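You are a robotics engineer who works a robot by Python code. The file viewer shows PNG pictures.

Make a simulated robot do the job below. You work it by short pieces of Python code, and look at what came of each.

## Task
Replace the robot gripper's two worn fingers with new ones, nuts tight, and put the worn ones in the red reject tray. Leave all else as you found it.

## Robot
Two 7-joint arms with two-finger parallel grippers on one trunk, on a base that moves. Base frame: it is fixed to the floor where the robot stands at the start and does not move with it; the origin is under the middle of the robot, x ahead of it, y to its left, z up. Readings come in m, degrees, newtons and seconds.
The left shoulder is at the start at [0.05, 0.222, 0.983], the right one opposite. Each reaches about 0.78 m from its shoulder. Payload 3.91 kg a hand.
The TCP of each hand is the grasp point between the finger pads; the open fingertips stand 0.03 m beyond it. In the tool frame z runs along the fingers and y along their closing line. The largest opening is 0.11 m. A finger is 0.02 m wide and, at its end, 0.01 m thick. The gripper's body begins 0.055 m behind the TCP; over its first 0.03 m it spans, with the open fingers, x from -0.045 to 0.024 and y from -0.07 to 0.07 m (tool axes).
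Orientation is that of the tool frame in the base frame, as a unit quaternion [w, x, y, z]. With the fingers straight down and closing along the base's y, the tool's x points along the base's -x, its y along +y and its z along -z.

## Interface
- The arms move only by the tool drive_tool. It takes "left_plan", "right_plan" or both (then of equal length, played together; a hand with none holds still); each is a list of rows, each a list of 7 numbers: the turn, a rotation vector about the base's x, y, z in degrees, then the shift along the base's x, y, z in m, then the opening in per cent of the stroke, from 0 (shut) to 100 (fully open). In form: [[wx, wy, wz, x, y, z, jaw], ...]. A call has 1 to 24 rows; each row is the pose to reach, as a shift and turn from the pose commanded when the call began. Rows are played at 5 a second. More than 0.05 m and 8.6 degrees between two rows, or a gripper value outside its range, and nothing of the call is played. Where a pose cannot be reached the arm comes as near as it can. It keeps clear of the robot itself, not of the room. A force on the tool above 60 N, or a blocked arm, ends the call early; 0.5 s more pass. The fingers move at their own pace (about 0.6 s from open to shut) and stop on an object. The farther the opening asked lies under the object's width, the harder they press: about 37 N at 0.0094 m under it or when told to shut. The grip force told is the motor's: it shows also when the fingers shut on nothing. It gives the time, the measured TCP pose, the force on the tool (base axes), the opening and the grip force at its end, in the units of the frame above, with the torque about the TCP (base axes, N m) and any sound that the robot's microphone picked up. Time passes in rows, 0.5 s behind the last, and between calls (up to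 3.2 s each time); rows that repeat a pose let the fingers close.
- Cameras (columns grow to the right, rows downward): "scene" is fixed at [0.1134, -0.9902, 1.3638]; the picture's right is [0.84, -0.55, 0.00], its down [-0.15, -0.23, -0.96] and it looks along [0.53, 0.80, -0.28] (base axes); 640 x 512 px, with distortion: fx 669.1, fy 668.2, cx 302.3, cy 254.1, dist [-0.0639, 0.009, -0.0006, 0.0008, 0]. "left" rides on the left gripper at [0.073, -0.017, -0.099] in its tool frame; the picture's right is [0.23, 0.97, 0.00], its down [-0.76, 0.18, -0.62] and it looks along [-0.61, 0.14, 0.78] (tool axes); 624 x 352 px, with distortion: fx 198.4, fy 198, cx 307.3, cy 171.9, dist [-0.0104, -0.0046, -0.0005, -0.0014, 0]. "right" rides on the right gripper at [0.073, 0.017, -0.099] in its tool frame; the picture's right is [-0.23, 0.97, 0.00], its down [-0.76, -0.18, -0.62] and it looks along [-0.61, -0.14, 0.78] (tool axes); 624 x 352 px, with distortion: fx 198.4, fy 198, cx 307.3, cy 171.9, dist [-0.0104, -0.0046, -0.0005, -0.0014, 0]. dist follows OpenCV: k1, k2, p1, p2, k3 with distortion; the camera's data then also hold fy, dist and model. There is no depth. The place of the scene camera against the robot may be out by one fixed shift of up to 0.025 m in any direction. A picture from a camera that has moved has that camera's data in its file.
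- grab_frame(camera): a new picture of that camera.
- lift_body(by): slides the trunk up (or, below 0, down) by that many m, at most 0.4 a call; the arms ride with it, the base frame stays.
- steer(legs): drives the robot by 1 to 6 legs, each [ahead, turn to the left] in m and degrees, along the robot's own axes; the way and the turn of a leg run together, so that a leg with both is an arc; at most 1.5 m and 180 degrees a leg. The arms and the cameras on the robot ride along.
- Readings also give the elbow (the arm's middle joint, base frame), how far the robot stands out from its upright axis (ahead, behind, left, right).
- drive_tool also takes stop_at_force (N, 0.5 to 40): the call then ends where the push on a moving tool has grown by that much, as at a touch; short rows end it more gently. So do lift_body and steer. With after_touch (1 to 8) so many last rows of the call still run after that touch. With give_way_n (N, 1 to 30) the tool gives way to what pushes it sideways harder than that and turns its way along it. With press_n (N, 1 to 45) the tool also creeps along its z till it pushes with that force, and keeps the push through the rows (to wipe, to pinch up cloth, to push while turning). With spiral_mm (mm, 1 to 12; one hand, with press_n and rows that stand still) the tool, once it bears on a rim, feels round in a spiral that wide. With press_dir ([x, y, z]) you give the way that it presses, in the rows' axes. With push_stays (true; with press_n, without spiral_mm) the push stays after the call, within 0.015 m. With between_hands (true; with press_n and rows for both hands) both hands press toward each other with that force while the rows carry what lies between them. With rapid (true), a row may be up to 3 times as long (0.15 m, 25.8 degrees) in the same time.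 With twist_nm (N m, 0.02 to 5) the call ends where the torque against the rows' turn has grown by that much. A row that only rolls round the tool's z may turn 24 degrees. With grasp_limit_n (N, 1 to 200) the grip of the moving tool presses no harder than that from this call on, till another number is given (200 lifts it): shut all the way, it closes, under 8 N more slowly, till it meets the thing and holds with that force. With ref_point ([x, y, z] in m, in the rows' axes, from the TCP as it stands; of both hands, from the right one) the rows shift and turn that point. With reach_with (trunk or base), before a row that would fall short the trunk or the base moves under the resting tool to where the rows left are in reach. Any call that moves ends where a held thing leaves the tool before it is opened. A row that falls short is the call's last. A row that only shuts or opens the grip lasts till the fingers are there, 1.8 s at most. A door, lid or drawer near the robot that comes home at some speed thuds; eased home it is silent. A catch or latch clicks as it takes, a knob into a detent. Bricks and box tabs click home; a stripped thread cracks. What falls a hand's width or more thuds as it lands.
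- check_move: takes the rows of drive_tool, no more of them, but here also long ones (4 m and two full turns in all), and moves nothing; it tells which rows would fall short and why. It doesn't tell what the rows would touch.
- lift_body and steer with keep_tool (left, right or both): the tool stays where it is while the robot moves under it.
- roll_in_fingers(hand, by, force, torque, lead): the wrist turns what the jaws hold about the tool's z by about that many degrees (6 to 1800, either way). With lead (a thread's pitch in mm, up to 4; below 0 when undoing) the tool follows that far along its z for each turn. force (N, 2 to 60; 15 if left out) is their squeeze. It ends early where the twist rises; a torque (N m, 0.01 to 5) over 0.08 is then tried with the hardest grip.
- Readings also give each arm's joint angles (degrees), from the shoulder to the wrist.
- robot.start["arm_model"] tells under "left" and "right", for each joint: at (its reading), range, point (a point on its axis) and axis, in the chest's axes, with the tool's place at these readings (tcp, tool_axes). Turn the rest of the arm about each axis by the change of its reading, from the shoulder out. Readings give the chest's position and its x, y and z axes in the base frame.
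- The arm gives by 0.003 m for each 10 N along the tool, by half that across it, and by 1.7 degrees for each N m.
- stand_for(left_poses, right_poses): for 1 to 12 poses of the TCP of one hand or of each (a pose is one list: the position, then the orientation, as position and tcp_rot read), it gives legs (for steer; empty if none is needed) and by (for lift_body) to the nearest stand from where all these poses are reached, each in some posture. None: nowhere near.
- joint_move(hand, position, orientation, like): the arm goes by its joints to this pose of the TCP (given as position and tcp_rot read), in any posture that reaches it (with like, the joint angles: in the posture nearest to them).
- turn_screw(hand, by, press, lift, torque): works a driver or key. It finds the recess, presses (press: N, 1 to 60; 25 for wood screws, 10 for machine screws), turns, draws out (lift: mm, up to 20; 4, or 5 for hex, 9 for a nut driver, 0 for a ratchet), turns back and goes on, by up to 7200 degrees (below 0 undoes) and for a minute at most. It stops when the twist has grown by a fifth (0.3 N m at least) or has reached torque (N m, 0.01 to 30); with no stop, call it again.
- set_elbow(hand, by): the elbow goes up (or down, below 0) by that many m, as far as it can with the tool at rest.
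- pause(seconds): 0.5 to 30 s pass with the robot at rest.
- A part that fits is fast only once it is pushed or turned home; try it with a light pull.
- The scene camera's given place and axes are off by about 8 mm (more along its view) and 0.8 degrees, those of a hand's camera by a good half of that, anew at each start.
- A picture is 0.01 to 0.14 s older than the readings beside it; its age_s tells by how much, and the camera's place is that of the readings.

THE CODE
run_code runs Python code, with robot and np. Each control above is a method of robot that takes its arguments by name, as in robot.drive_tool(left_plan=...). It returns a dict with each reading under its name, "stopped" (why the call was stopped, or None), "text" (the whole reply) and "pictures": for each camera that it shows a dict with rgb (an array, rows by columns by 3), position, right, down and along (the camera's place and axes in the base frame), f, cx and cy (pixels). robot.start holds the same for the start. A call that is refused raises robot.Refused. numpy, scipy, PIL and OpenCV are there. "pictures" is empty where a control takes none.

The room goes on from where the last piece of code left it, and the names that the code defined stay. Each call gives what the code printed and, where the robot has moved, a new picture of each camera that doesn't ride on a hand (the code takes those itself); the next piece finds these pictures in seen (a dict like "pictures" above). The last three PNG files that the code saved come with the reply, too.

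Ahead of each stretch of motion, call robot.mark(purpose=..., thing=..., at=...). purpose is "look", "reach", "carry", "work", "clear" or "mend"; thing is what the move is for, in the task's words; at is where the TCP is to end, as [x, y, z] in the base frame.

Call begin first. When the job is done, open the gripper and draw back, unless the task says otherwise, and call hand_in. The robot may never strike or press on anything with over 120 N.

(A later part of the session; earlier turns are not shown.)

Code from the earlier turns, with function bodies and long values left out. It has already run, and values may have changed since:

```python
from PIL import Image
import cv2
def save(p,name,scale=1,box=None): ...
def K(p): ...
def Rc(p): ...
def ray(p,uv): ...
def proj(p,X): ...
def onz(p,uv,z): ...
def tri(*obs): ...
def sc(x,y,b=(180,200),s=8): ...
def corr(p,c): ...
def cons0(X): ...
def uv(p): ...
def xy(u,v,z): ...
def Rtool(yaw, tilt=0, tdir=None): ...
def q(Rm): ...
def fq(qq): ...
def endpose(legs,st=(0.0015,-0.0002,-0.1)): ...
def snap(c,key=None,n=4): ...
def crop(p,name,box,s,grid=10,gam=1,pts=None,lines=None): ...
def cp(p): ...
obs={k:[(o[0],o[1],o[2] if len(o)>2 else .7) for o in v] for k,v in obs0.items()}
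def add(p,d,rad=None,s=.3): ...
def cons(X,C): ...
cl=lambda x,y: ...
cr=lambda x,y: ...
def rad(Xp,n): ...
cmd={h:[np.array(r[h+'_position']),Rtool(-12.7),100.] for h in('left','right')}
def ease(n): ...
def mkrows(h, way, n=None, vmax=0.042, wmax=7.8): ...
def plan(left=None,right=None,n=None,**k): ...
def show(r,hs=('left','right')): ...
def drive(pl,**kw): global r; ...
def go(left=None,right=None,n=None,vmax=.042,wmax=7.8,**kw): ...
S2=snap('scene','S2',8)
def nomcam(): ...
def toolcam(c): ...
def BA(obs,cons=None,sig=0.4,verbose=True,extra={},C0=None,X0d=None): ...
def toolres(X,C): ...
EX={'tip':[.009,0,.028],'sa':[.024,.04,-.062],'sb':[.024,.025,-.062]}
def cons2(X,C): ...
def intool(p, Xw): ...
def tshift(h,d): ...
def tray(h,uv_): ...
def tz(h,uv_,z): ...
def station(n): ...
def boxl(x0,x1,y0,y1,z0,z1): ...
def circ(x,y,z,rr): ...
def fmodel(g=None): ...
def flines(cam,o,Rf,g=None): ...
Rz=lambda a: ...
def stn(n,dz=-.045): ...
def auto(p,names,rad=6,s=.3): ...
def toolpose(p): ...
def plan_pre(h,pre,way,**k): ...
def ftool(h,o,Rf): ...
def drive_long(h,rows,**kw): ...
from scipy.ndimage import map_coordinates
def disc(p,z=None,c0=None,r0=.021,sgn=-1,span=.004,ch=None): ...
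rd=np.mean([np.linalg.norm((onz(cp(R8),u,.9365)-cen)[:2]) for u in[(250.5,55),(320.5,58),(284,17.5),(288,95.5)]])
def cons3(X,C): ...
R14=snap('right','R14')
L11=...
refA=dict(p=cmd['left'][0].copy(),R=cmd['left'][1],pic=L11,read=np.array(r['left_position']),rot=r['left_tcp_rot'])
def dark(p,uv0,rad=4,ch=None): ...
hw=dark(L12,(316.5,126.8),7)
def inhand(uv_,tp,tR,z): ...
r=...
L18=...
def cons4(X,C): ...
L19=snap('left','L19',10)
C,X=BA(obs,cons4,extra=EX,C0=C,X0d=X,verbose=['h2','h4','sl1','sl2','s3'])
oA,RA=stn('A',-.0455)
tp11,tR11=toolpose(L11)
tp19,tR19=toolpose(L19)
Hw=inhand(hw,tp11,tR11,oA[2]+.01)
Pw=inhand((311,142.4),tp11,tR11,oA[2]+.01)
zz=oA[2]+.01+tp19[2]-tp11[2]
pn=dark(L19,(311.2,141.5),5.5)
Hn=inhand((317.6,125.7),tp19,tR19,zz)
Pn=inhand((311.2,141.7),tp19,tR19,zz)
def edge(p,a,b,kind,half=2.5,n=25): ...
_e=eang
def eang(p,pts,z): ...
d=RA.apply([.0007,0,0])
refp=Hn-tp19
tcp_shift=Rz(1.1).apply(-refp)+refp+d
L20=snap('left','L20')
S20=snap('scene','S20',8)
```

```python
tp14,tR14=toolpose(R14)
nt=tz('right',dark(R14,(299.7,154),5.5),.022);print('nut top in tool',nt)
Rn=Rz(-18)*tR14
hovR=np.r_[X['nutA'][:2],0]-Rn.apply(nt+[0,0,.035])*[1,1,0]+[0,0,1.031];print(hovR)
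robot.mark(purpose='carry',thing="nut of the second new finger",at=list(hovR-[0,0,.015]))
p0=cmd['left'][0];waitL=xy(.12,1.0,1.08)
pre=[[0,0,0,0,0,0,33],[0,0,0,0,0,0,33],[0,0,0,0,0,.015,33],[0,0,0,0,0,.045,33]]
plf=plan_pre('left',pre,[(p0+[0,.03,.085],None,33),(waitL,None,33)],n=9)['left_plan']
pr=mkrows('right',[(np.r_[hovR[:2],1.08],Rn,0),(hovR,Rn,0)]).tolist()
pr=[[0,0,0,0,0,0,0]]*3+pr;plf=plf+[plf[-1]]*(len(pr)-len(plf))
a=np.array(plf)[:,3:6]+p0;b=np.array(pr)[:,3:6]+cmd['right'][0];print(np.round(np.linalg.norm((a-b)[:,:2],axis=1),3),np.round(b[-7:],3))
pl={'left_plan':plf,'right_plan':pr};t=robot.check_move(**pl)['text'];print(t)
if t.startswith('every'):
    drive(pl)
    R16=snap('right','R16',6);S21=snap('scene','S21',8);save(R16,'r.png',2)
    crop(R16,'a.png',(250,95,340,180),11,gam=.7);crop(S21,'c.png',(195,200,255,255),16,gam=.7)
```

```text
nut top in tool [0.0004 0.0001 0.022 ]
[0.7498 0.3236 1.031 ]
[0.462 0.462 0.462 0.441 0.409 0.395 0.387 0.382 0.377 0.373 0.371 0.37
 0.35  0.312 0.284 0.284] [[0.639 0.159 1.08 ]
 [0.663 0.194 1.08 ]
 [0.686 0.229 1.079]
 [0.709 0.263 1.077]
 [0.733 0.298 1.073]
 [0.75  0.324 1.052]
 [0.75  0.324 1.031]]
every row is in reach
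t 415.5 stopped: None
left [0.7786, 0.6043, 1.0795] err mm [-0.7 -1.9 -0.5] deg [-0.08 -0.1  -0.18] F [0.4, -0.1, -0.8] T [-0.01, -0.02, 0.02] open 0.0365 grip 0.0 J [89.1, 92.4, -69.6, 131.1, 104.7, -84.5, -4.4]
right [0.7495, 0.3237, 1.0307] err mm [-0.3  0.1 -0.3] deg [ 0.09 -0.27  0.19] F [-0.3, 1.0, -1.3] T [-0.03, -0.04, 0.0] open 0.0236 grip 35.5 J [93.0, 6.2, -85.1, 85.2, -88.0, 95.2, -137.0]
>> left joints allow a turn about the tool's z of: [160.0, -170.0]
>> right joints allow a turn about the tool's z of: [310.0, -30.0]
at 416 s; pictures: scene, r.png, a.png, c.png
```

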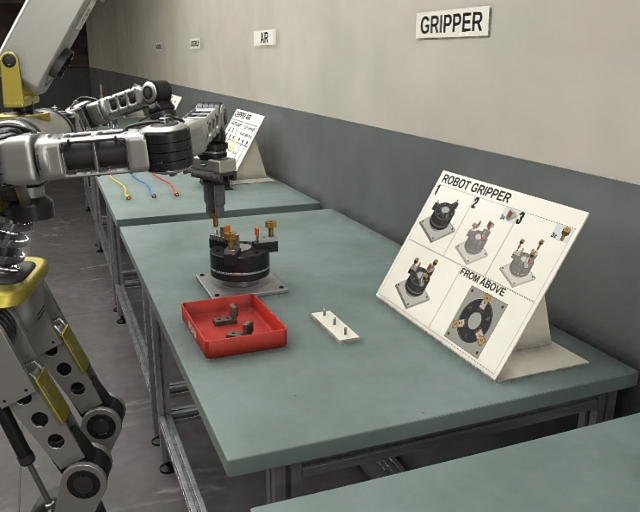

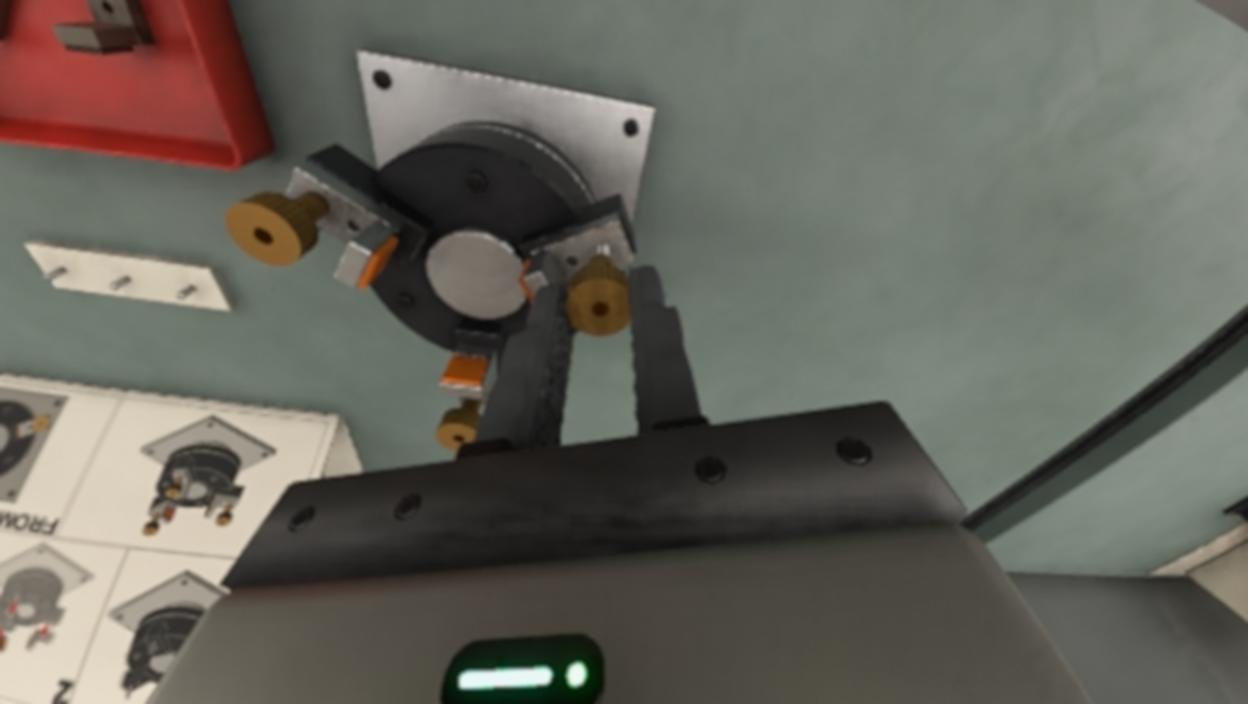

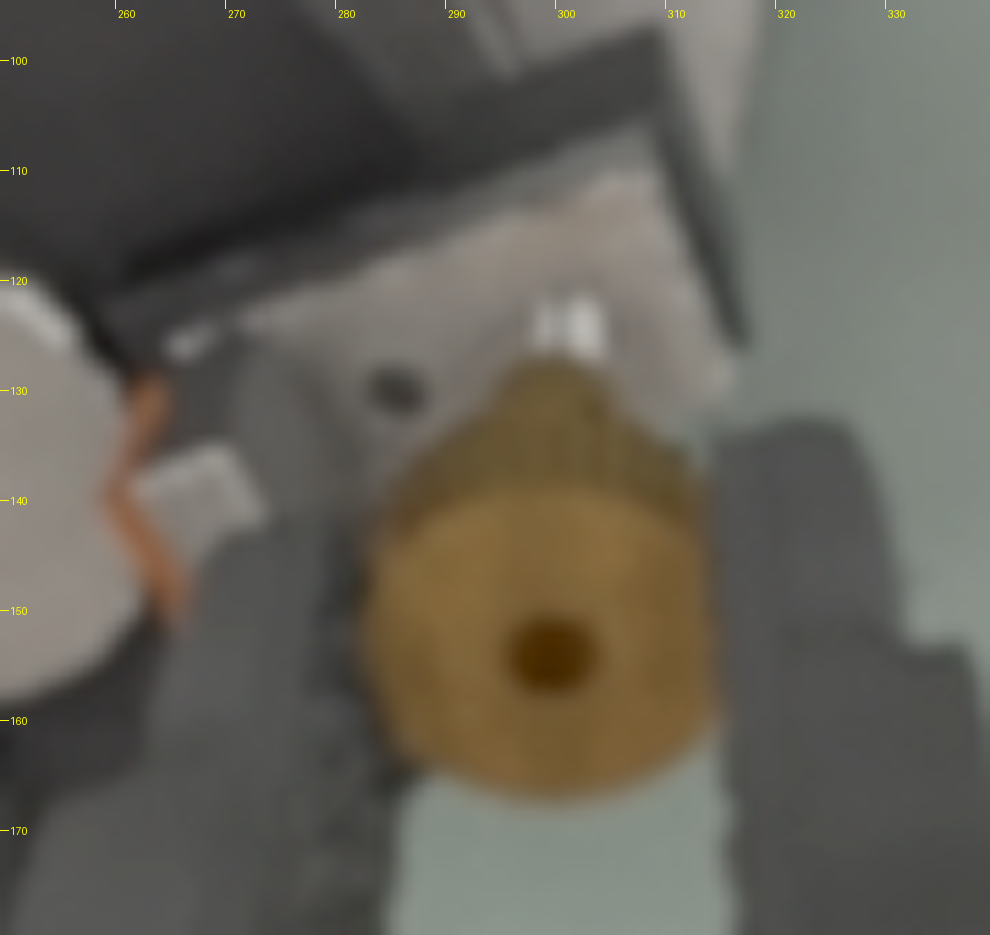

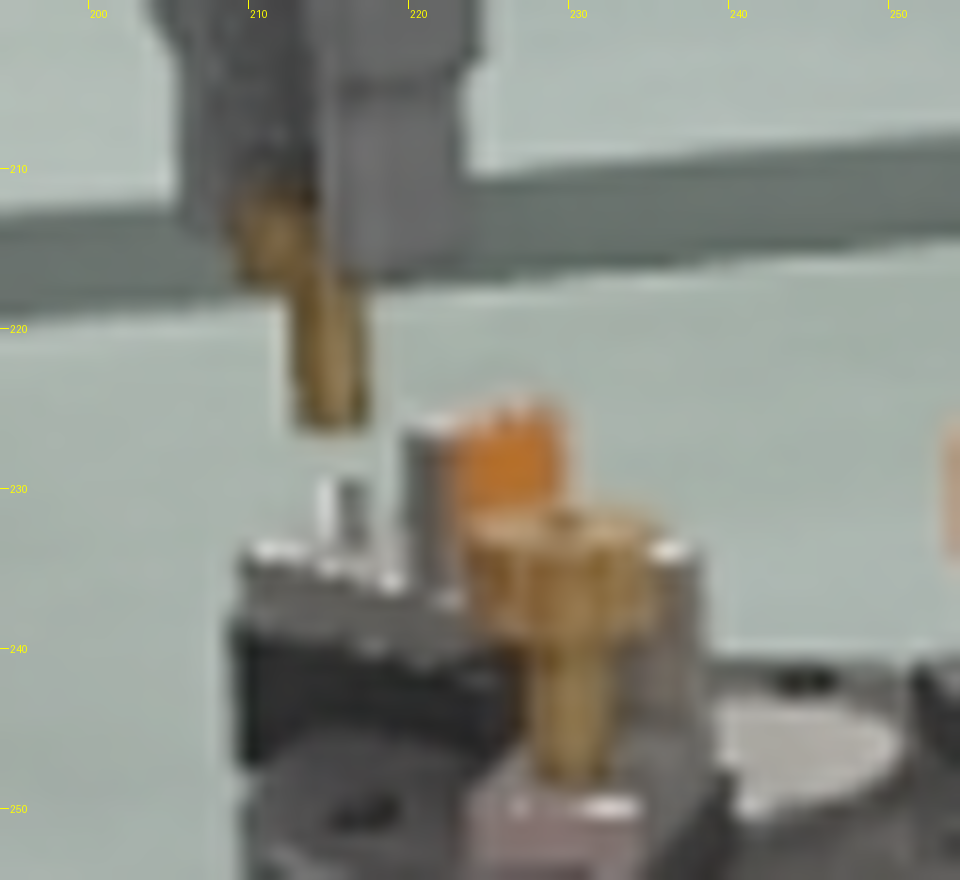

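```python
auto(R16,['h1','h2','nutB'],6.5);auto(R16,['nutC'],3.5,.4)
u,rr,n_,e=disc(R16,r0=rd);obs['disc'].append((R16,u,.5))
add(R16,{'s1':(238.3,90.3)},None,.8)
C,X=BA(obs,cons4,extra=EX,C0=C,X0d=X,verbose=['nutB','nutC','h1','h2','disc'])
tp14,tR14=toolpose(R14);tp16,tR16=toolpose(R16)
bt=nt+tR14.inv().apply([0,0,-.035])
b14=tp14+tR14.apply(bt);b16=tp16+tR16.apply(bt)
print('bottom at take-off - stud',(b14-X['nutA'])*1000,'now',(b16-X['nutA'])*1000,'axis',tR16.apply(tR14.inv().apply([0,0,1.])))
d=(X['nutA']+b14)/2-b16;print(d)
if np.linalg.norm(d[:2])<.003:
    robot.mark(purpose='work',thing="nut of the second new finger",at=list(cmd['right'][0]-[0,0,.018]))
    drive({'right_plan':[[0,0,0,d[0],d[1],-z,0] for z in(.003,.007,.011,.014,.017)]},stop_at_force=4)
    S22=snap('scene','S22',8);crop(S22,'c.png',(195,200,255,255),16,gam=.7)
    R17=snap('right','R17');crop(R17,'a.png',(250,95,340,180),11,gam=.7)
```

```text
h1 [315.5  63.9] [314.91  63.68]
h2 [191.2  39.7] [190.68  39.57]
nutB [131.3 117.7] [131.14 117.59]
nutC [229.1 219.2] [229.43 219.38]
h1 [0.717  0.3394 0.8602] [[0.1, 0.1], [-0.1, -0.2], [0.4, 0.4], [0.2, -0.1], [-0.1, -0.1], [0.2, 0.1], [-0.0, -0.2], [0.1, -0.1], [-0.0, -0.0], [-0.4, 0.5], [0.2, -0.0]]
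h2 [0.6864 0.1985 0.8603] [[0.0, -0.0], [-0.1, -0.1], [0.6, 0.6], [0.0, -0.1], [0.0, 0.1], [0.1, 0.1], [-0.0, 0.0], [0.0, 0.0], [0.1, 0.0], [0.1, 0.0], [0.1, -0.1], [-0.1, -0.1], [0.1, -0.0], [-0.2, -0.0], [0.1, 0.0]]
nutC [0.8434 0.2382 0.9916] [[-0.1, -0.4], [-0.1, 0.0], [0.4, 0.6], [0.1, 0.1], [-0.0, 0.0], [-0.1, 0.1], [-0.1, -0.1], [-0.1, -0.1], [0.0, -0.1], [-0.3, -0.2]]
nutB [0.7227 0.1997 0.9913] [[-0.5, -0.5], [-0.0, -0.1], [-0.0, -0.1], [-0.1, -0.0], [0.1, 0.1], [0.1, -0.0], [0.1, 0.1], [-0.1, -0.0], [-0.1, 0.1]]
disc [0.7718 0.2537 0.9401] [[-0.0, -0.1], [0.0, -0.1], [0.0, -0.0], [0.1, -0.1], [0.0, -0.1], [-0.3, -0.0], [0.2, 0.1], [0.1, -0.0], [0.0, -0.1], [-0.1, -0.0], [0.1, 0.0]]
scene [ 0.658   0.3887 -0.0386] [ 16.7732  21.4272 -10.7246] sd [0.15 0.13 0.17] [3.2 3.9 3.8]
left [ 0.3519 -0.0264 -0.2398] [-1.1358 -2.4139 -4.3342] sd [0.1  0.07 0.08] [0.3 0.9 1.1]
right [-0.0784 -0.4691  0.6049] [ 4.5333 -3.5938 -3.7418] sd [0.08 0.07 0.07] [0.3 0.9 1.1]
bottom at take-off - stud [ -0.3167   0.804  -26.3075] now [ -1.3072  -0.092  -17.9296] axis [-0.0027 -0.0041  1.    ]
[0.0011 0.0005 0.0048]
t 417.3 stopped: stopped in row 5 (right hand): the force on the tool changed by as much as was asked; the commanded pose now lies on the row's line, as far along as the tool got
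right [0.75, 0.3233, 1.0162] err mm [0. 0. 0.] deg [0. 0. 0.] F [-0.3, 0.5, 0.3] T [0.06, 0.03, -0.01] open 0.0235 grip 35.1 J [91.8, 6.2, -86.0, 84.9, -89.0, 94.0, -137.2]
>> right joints allow a turn about the tool's z of: [310.0, -30.0]
>> stopped in row 5 (right hand): the force on the tool changed by as much as was asked; the commanded pose now lies on the row's line, as far along as the tool got
at 417 s; pictures: scene, c.png, a.png
```

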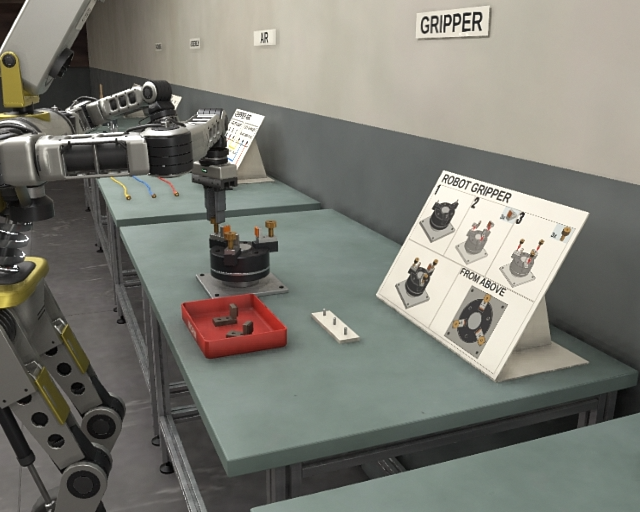

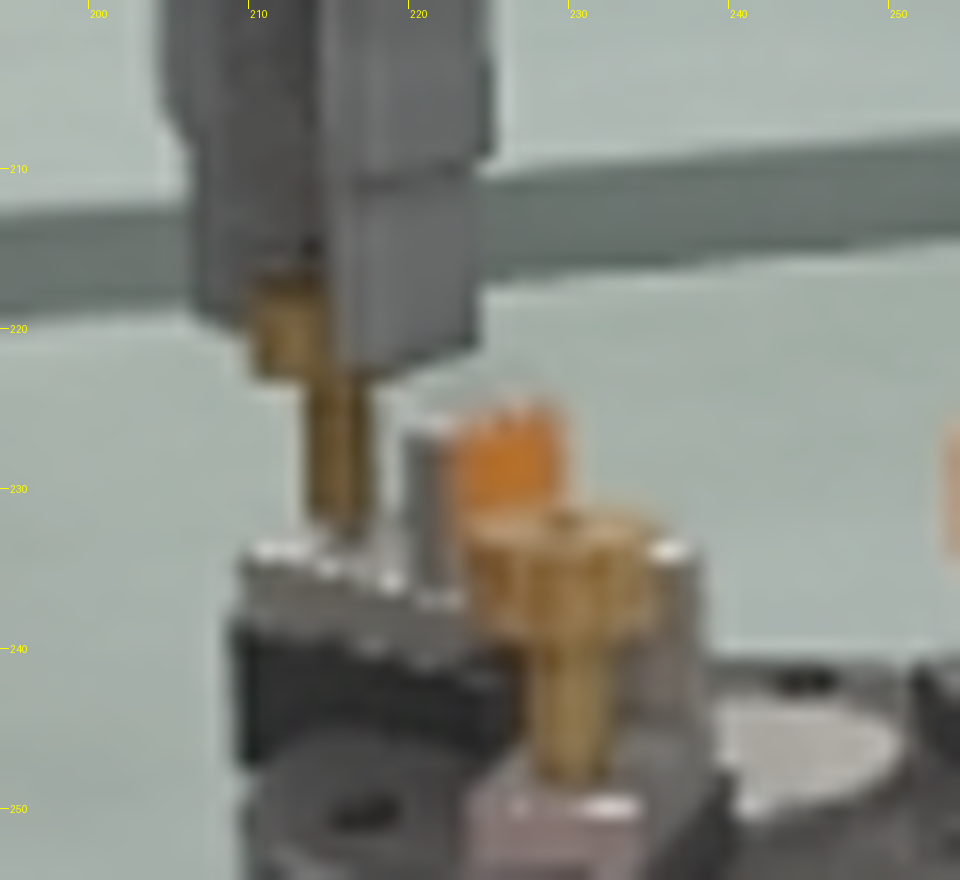

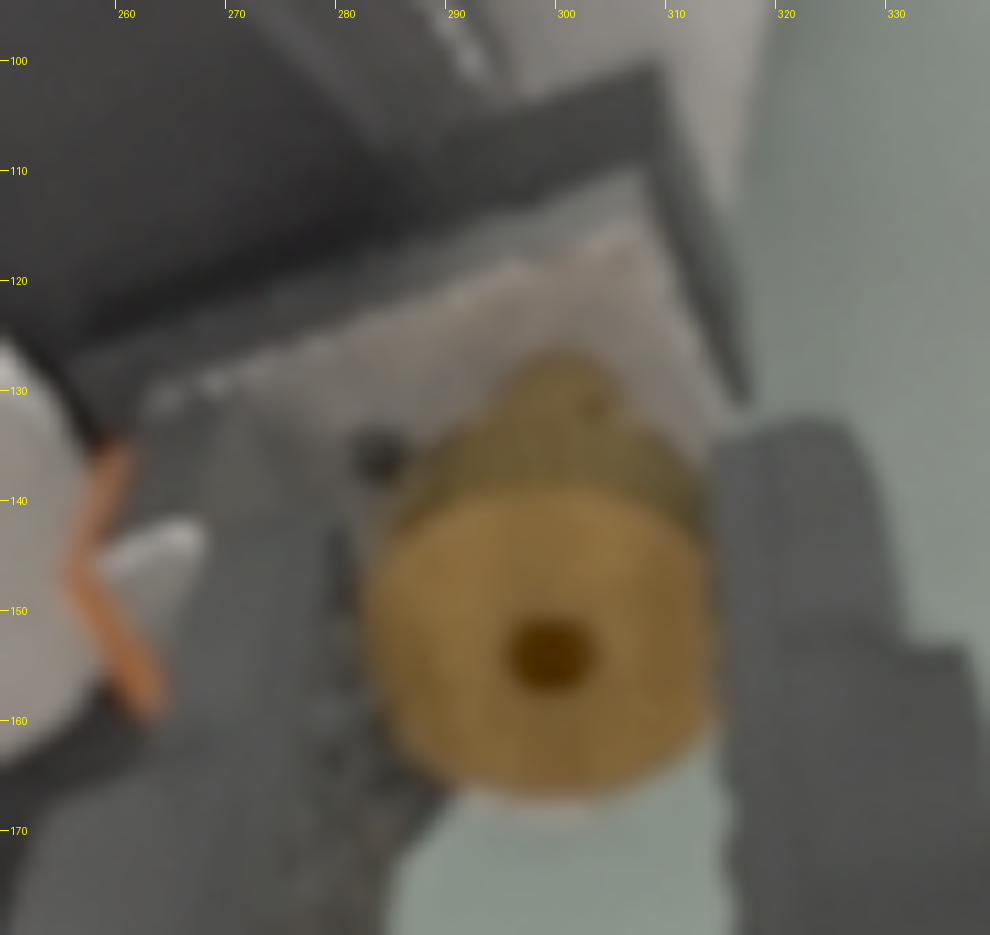

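```python
r=robot.roll_in_fingers(hand='right',by=1800,force=20,torque=0.6,lead=1.0)
print(r['text'])
if 'stopped' not in r['text']:
    r=robot.roll_in_fingers(hand='right',by=540,force=20,torque=0.6,lead=1.0)
    print(r['text'])
R18=snap('right','R18');S23=snap('scene','S23',8)
crop(R18,'a.png',(240,85,350,185),10,gam=.7);crop(S23,'c.png',(195,200,255,255),16,gam=.7)
```

```text
t: 485.2
left_position: [0.7786, 0.6042, 1.0795]
left_tcp_rot: [0.142, 0.572, 0.801, -0.102]
left_ft_force: [0.3, 0.3, -0.3]
left_mean force: [-0.05, 0.05, -0.21]
left_ft_torque: [0.04, 0.02, 0.0]
left_opening: 0.0365
left_gripper_force: 0.0
left_joint angles: [89.1, 92.4, -69.6, 131.1, 104.7, -84.5, -4.4]
left_elbow: [0.6284, 0.9157, 1.1815]
right_position: [0.7501, 0.323, 1.0136]
right_tcp_rot: [0.002, -0.64, 0.768, -0.003]
right_ft_force: [1.0, 0.3, 0.3]
right_mean force: [0.01, -0.05, 0.08]
right_ft_torque: [0.02, 0.05, -0.02]
right_opening: 0.0376
right_gripper_force: 0.0
right_joint angles: [92.9, 6.2, -88.1, 85.0, -87.7, 92.3, 153.2]
right_elbow: [0.5604, 0.1051, 1.1934]
trunk travel left (down, up): [-0.417, 0.066]
robot x, y, heading: [0.3463, 0.4715, -26.0]
stands out: [0.484, 0.293, 0.583, 0.293]
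chest position: [0.3494, 0.4699, 1.1753]
chest axes: [[0.8981, -0.4397, 0.0], [0.4397, 0.8981, 0.0], [0.0, 0.0, 1.0]]
fingers rolled: 1370.0
strokes: 8
t: 507.9
left_position: [0.7786, 0.6042, 1.0795]
left_tcp_rot: [0.142, 0.572, 0.801, -0.102]
left_ft_force: [0.5, -0.8, 0.6]
left_mean force: [-0.11, 0.04, -0.15]
left_ft_torque: [-0.01, 0.02, -0.03]
left_opening: 0.0365
left_gripper_force: 0.1
left_joint angles: [89.1, 92.4, -69.6, 131.1, 104.7, -84.5, -4.4]
left_elbow: [0.6284, 0.9157, 1.1815]
right_position: [0.7503, 0.3233, 1.0136]
right_tcp_rot: [0.005, 0.835, -0.55, 0.001]
right_ft_force: [0.2, 0.0, 0.0]
right_mean force: [-0.07, 0.05, 0.07]
right_ft_torque: [0.0, -0.02, -0.03]
right_opening: 0.0367
right_gripper_force: 0.1
right_joint angles: [92.7, 5.8, -87.8, 84.4, -87.8, 93.1, 119.2]
right_elbow: [0.5607, 0.1101, 1.1908]
trunk travel left (down, up): [-0.417, 0.066]
robot x, y, heading: [0.3463, 0.4715, -26.0]
stands out: [0.491, 0.293, 0.583, 0.293]
chest position: [0.3494, 0.4699, 1.1753]
chest axes: [[0.8981, -0.4397, 0.0], [0.4397, 0.8981, 0.0], [0.0, 0.0, 1.0]]
fingers rolled: 140.0
strokes: 3
stopped: it turns too hard, or the strokes slip, at about 0.32 N m
at 508 s; pictures: scene, a.png, c.png
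```

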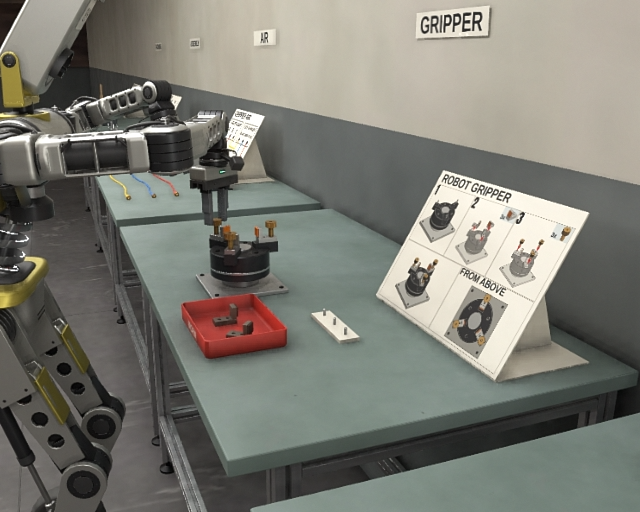

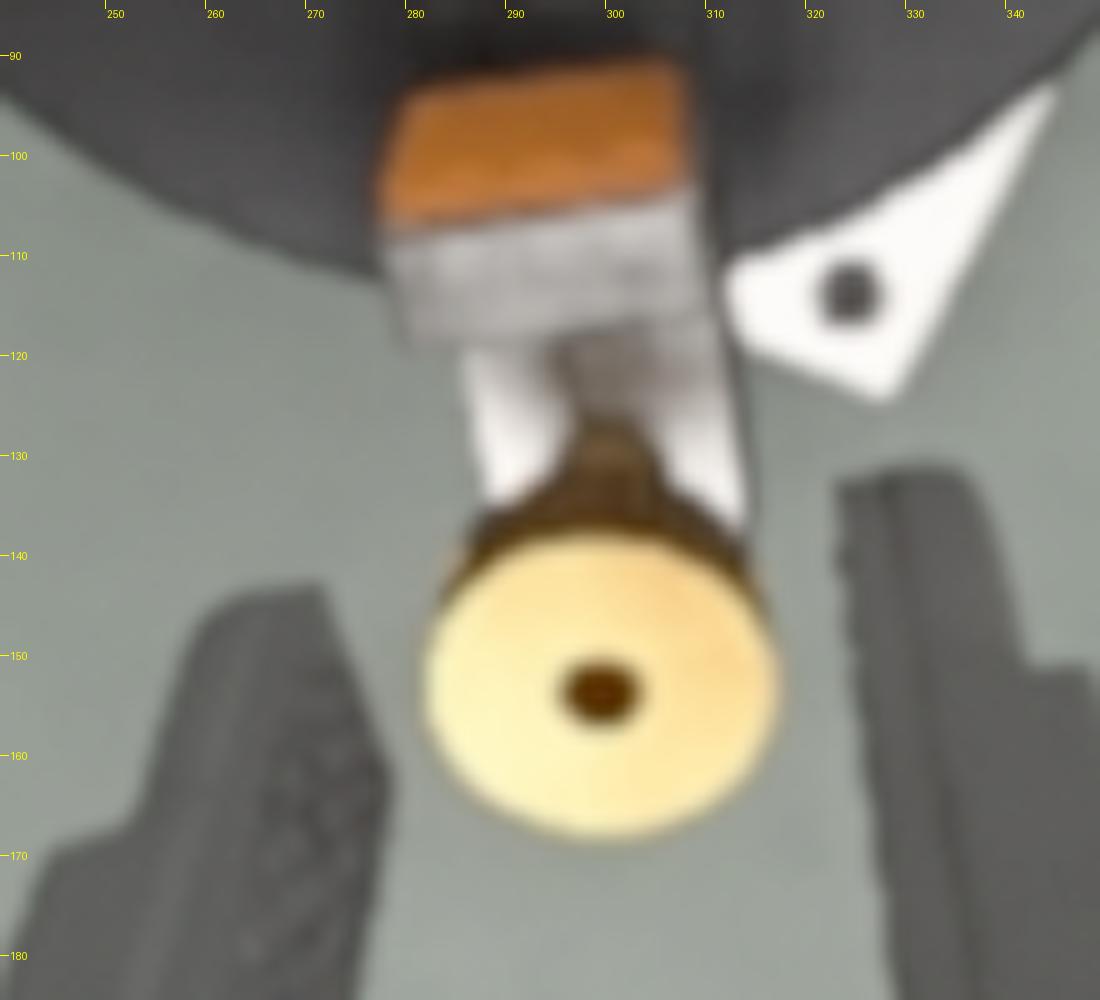

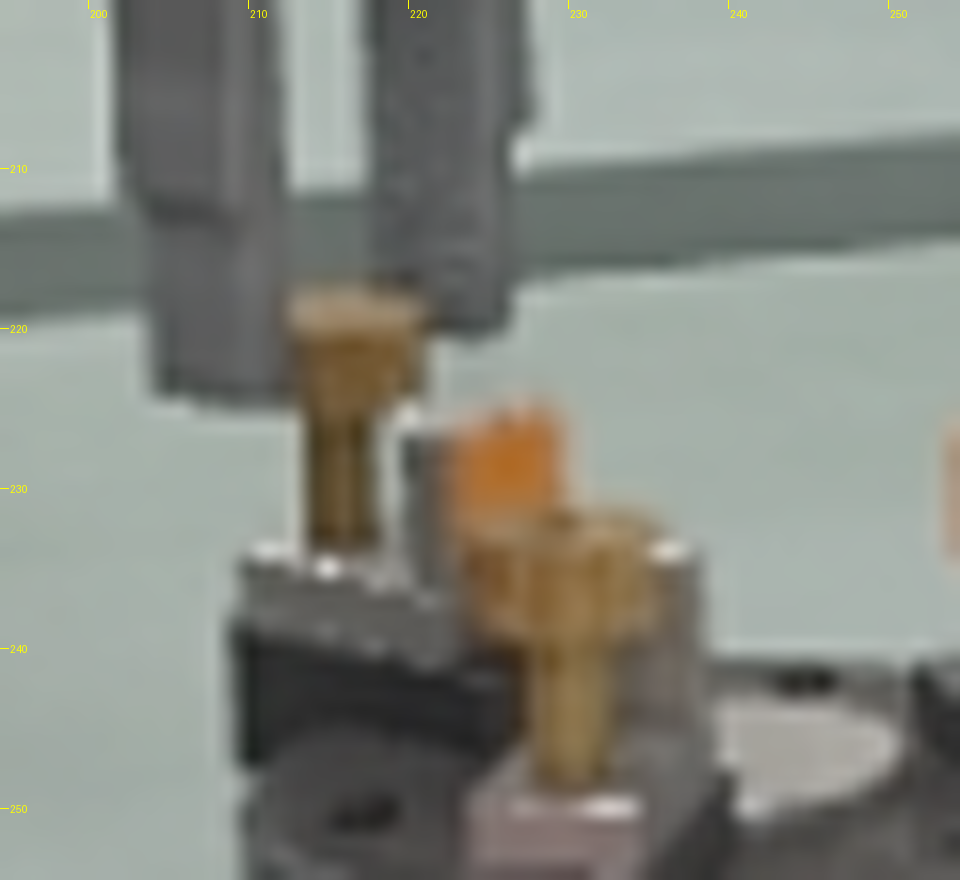

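```python
cmd['right']=[np.array(r['right_position']),fq(r['right_tcp_rot']),34.]
p0=cmd['right'][0];end=xy(.09,.54,1.12)
robot.mark(purpose='clear',thing="nut of the second new finger",at=list(end))
pr=plan_pre('right',[[0,0,0,0,0,.012,34],[0,0,0,0,0,.04,34]],[(p0+[-.01,-.015,.08],None,50),(end,[0,0,-30],100)])['right_plan']
n=len(pr);plf=[[0,0,0,0,0,0,float(j)] for j in np.linspace(40,100,n)]
drive({'left_plan':plf,'right_plan':pr})
R19=snap('right','R19',6);L21=snap('left','L21',6);S24=snap('scene','S24',10)
for n_ in['nutA','nutB','nutC']:
    u=proj(cp(R19),X[n_])[0];print(n_,np.round(u,1),dark(R19,u,3.5))
save(R19,'r.png',2)
a=cv2.resize(S2['rgb'][205:365,175:295],None,fx=5,fy=5,interpolation=cv2.INTER_CUBIC);b=cv2.resize(S24['rgb'][205:365,175:295],None,fx=5,fy=5,interpolation=cv2.INTER_CUBIC)
Image.fromarray(np.hstack([a,b])).save('c.png')
save(L21,'l.png',2)
```

```text
t 510.1 stopped: None
left [0.7786, 0.6043, 1.0793] err mm [-0.7 -1.9 -0.7] deg [-0.27  0.02 -0.28] F [0.3, -0.6, -0.8] T [-0.02, 0.0, -0.04] open 0.11 grip 0.0 J [89.0, 92.5, -69.6, 131.0, 104.9, -84.4, -4.6]
right [0.6477, 0.1629, 1.1214] err mm [-0.4 -1.3  1.4] deg [ 0.05 -0.28  0.26] F [-0.1, 0.3, 0.5] T [-0.01, 0.0, -0.01] open 0.1097 grip 0.1 J [105.3, 39.6, -82.9, 105.6, -73.8, 103.2, 139.0]
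>> left joints allow a turn about the tool's z of: [160.0, -170.0]
>> right joints allow a turn about the tool's z of: [30.0, -310.0]
nutA [278.1 210.9] (np.float64(277.12), np.float64(210.47))
nutB [258.9 148.5] (np.float64(257.67), np.float64(147.91))
nutC [201.5 189.7] (np.float64(204.66), np.float64(193.76))
at 510 s; pictures: scene, r.png, c.png, l.png
```

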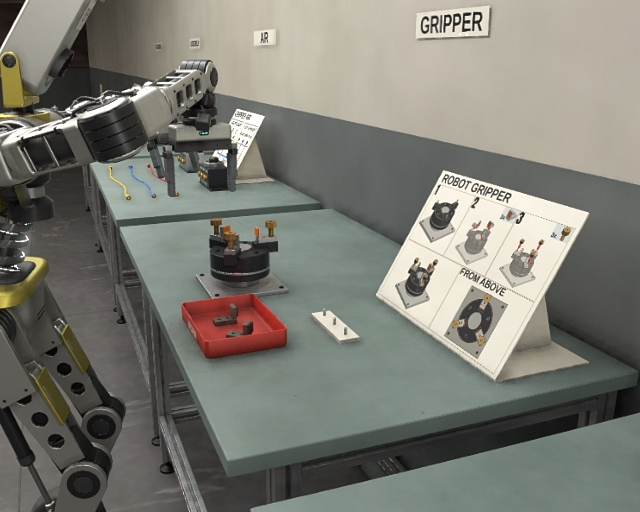

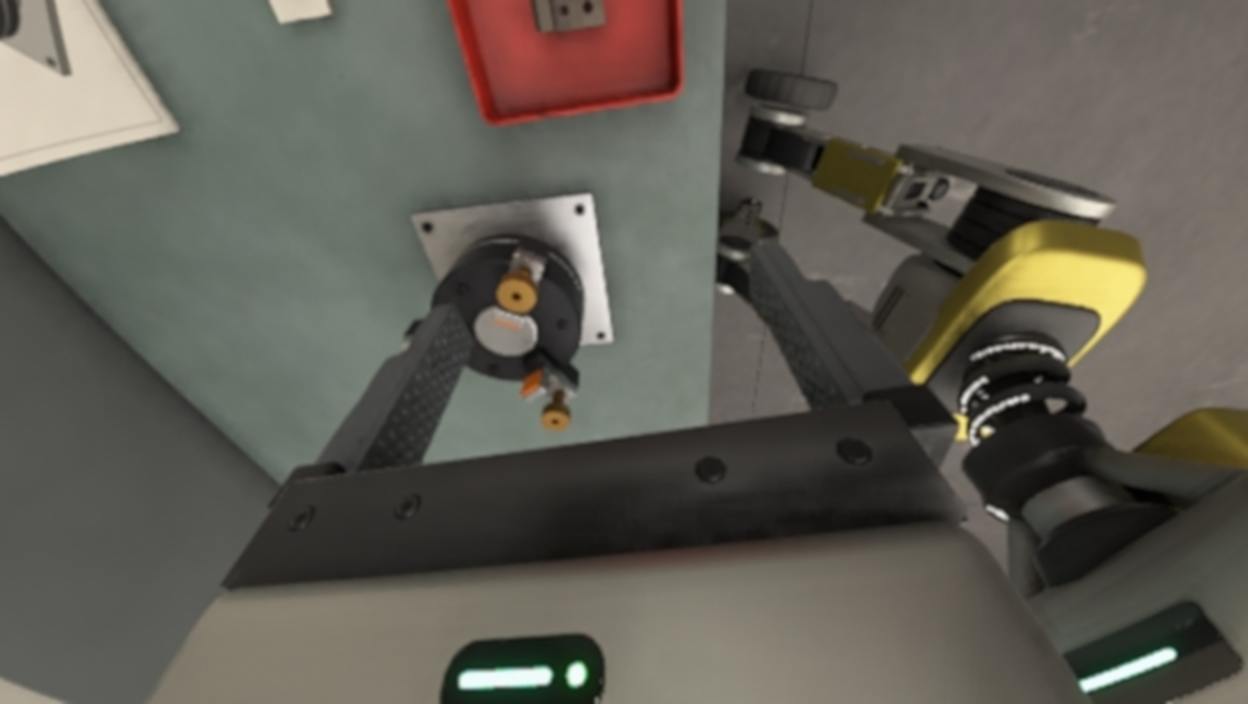

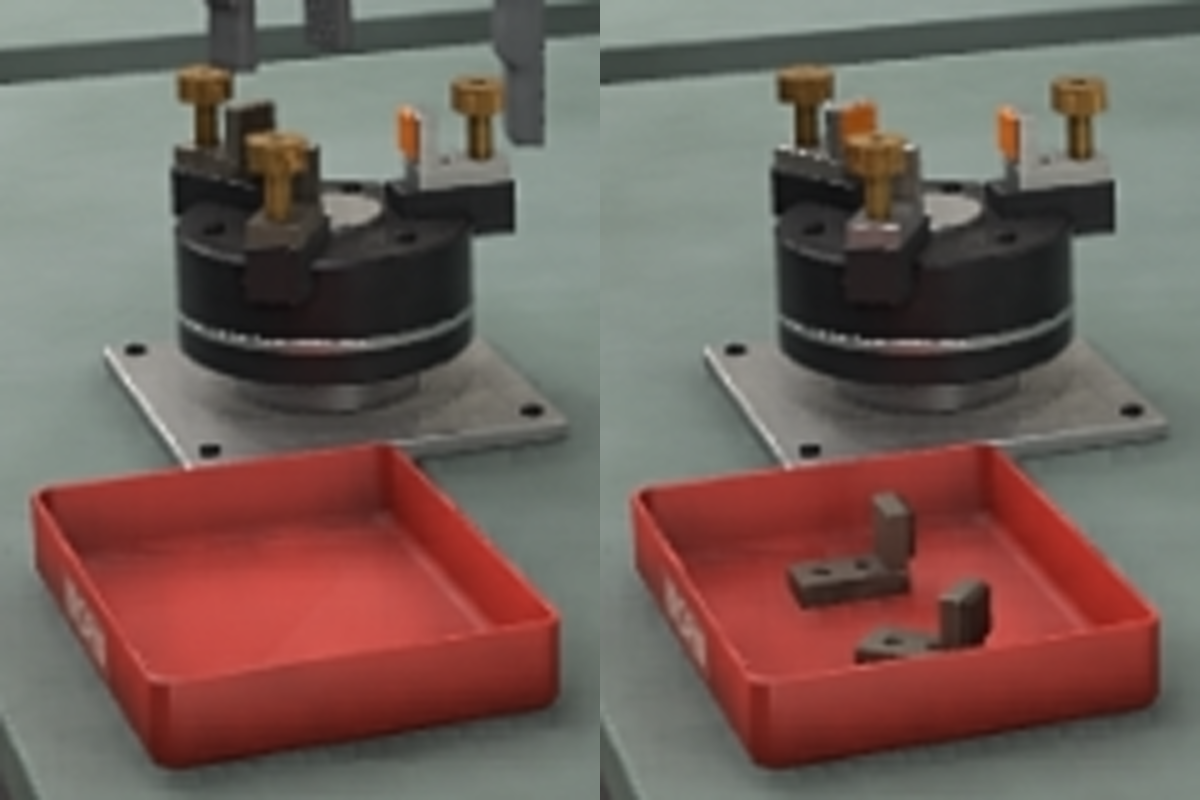

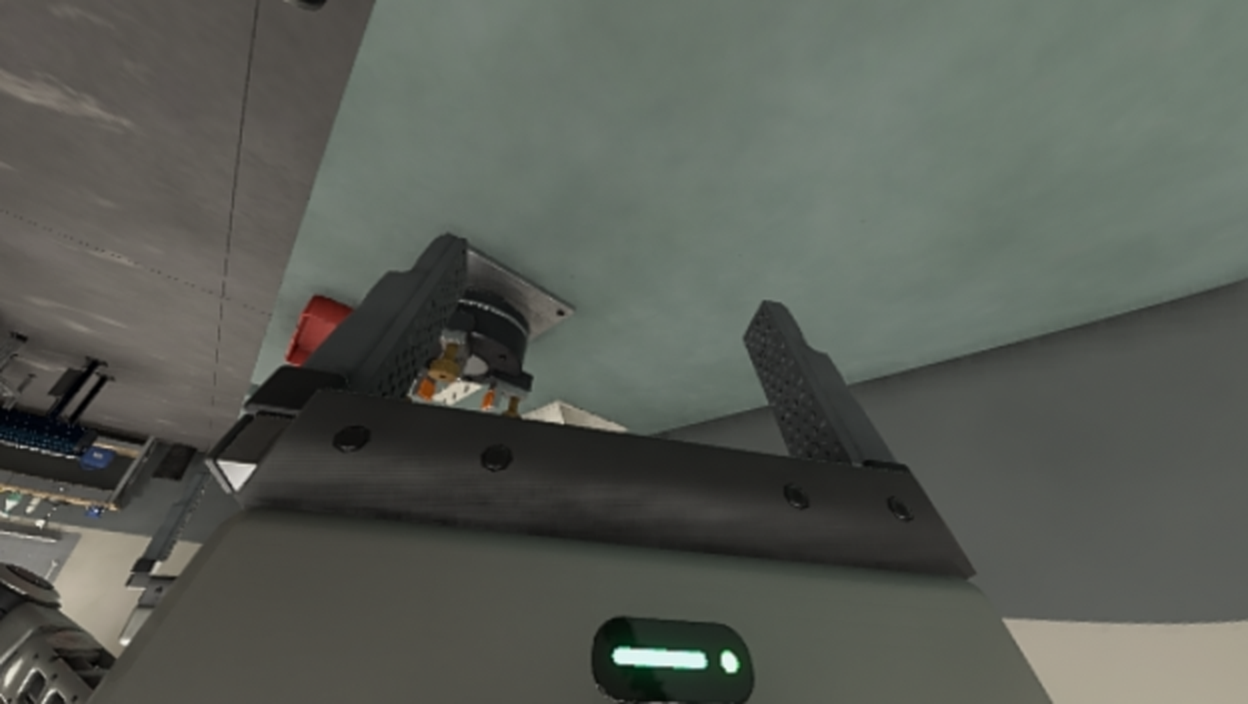

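Request:
hand_in()

```text
Handed in.
```

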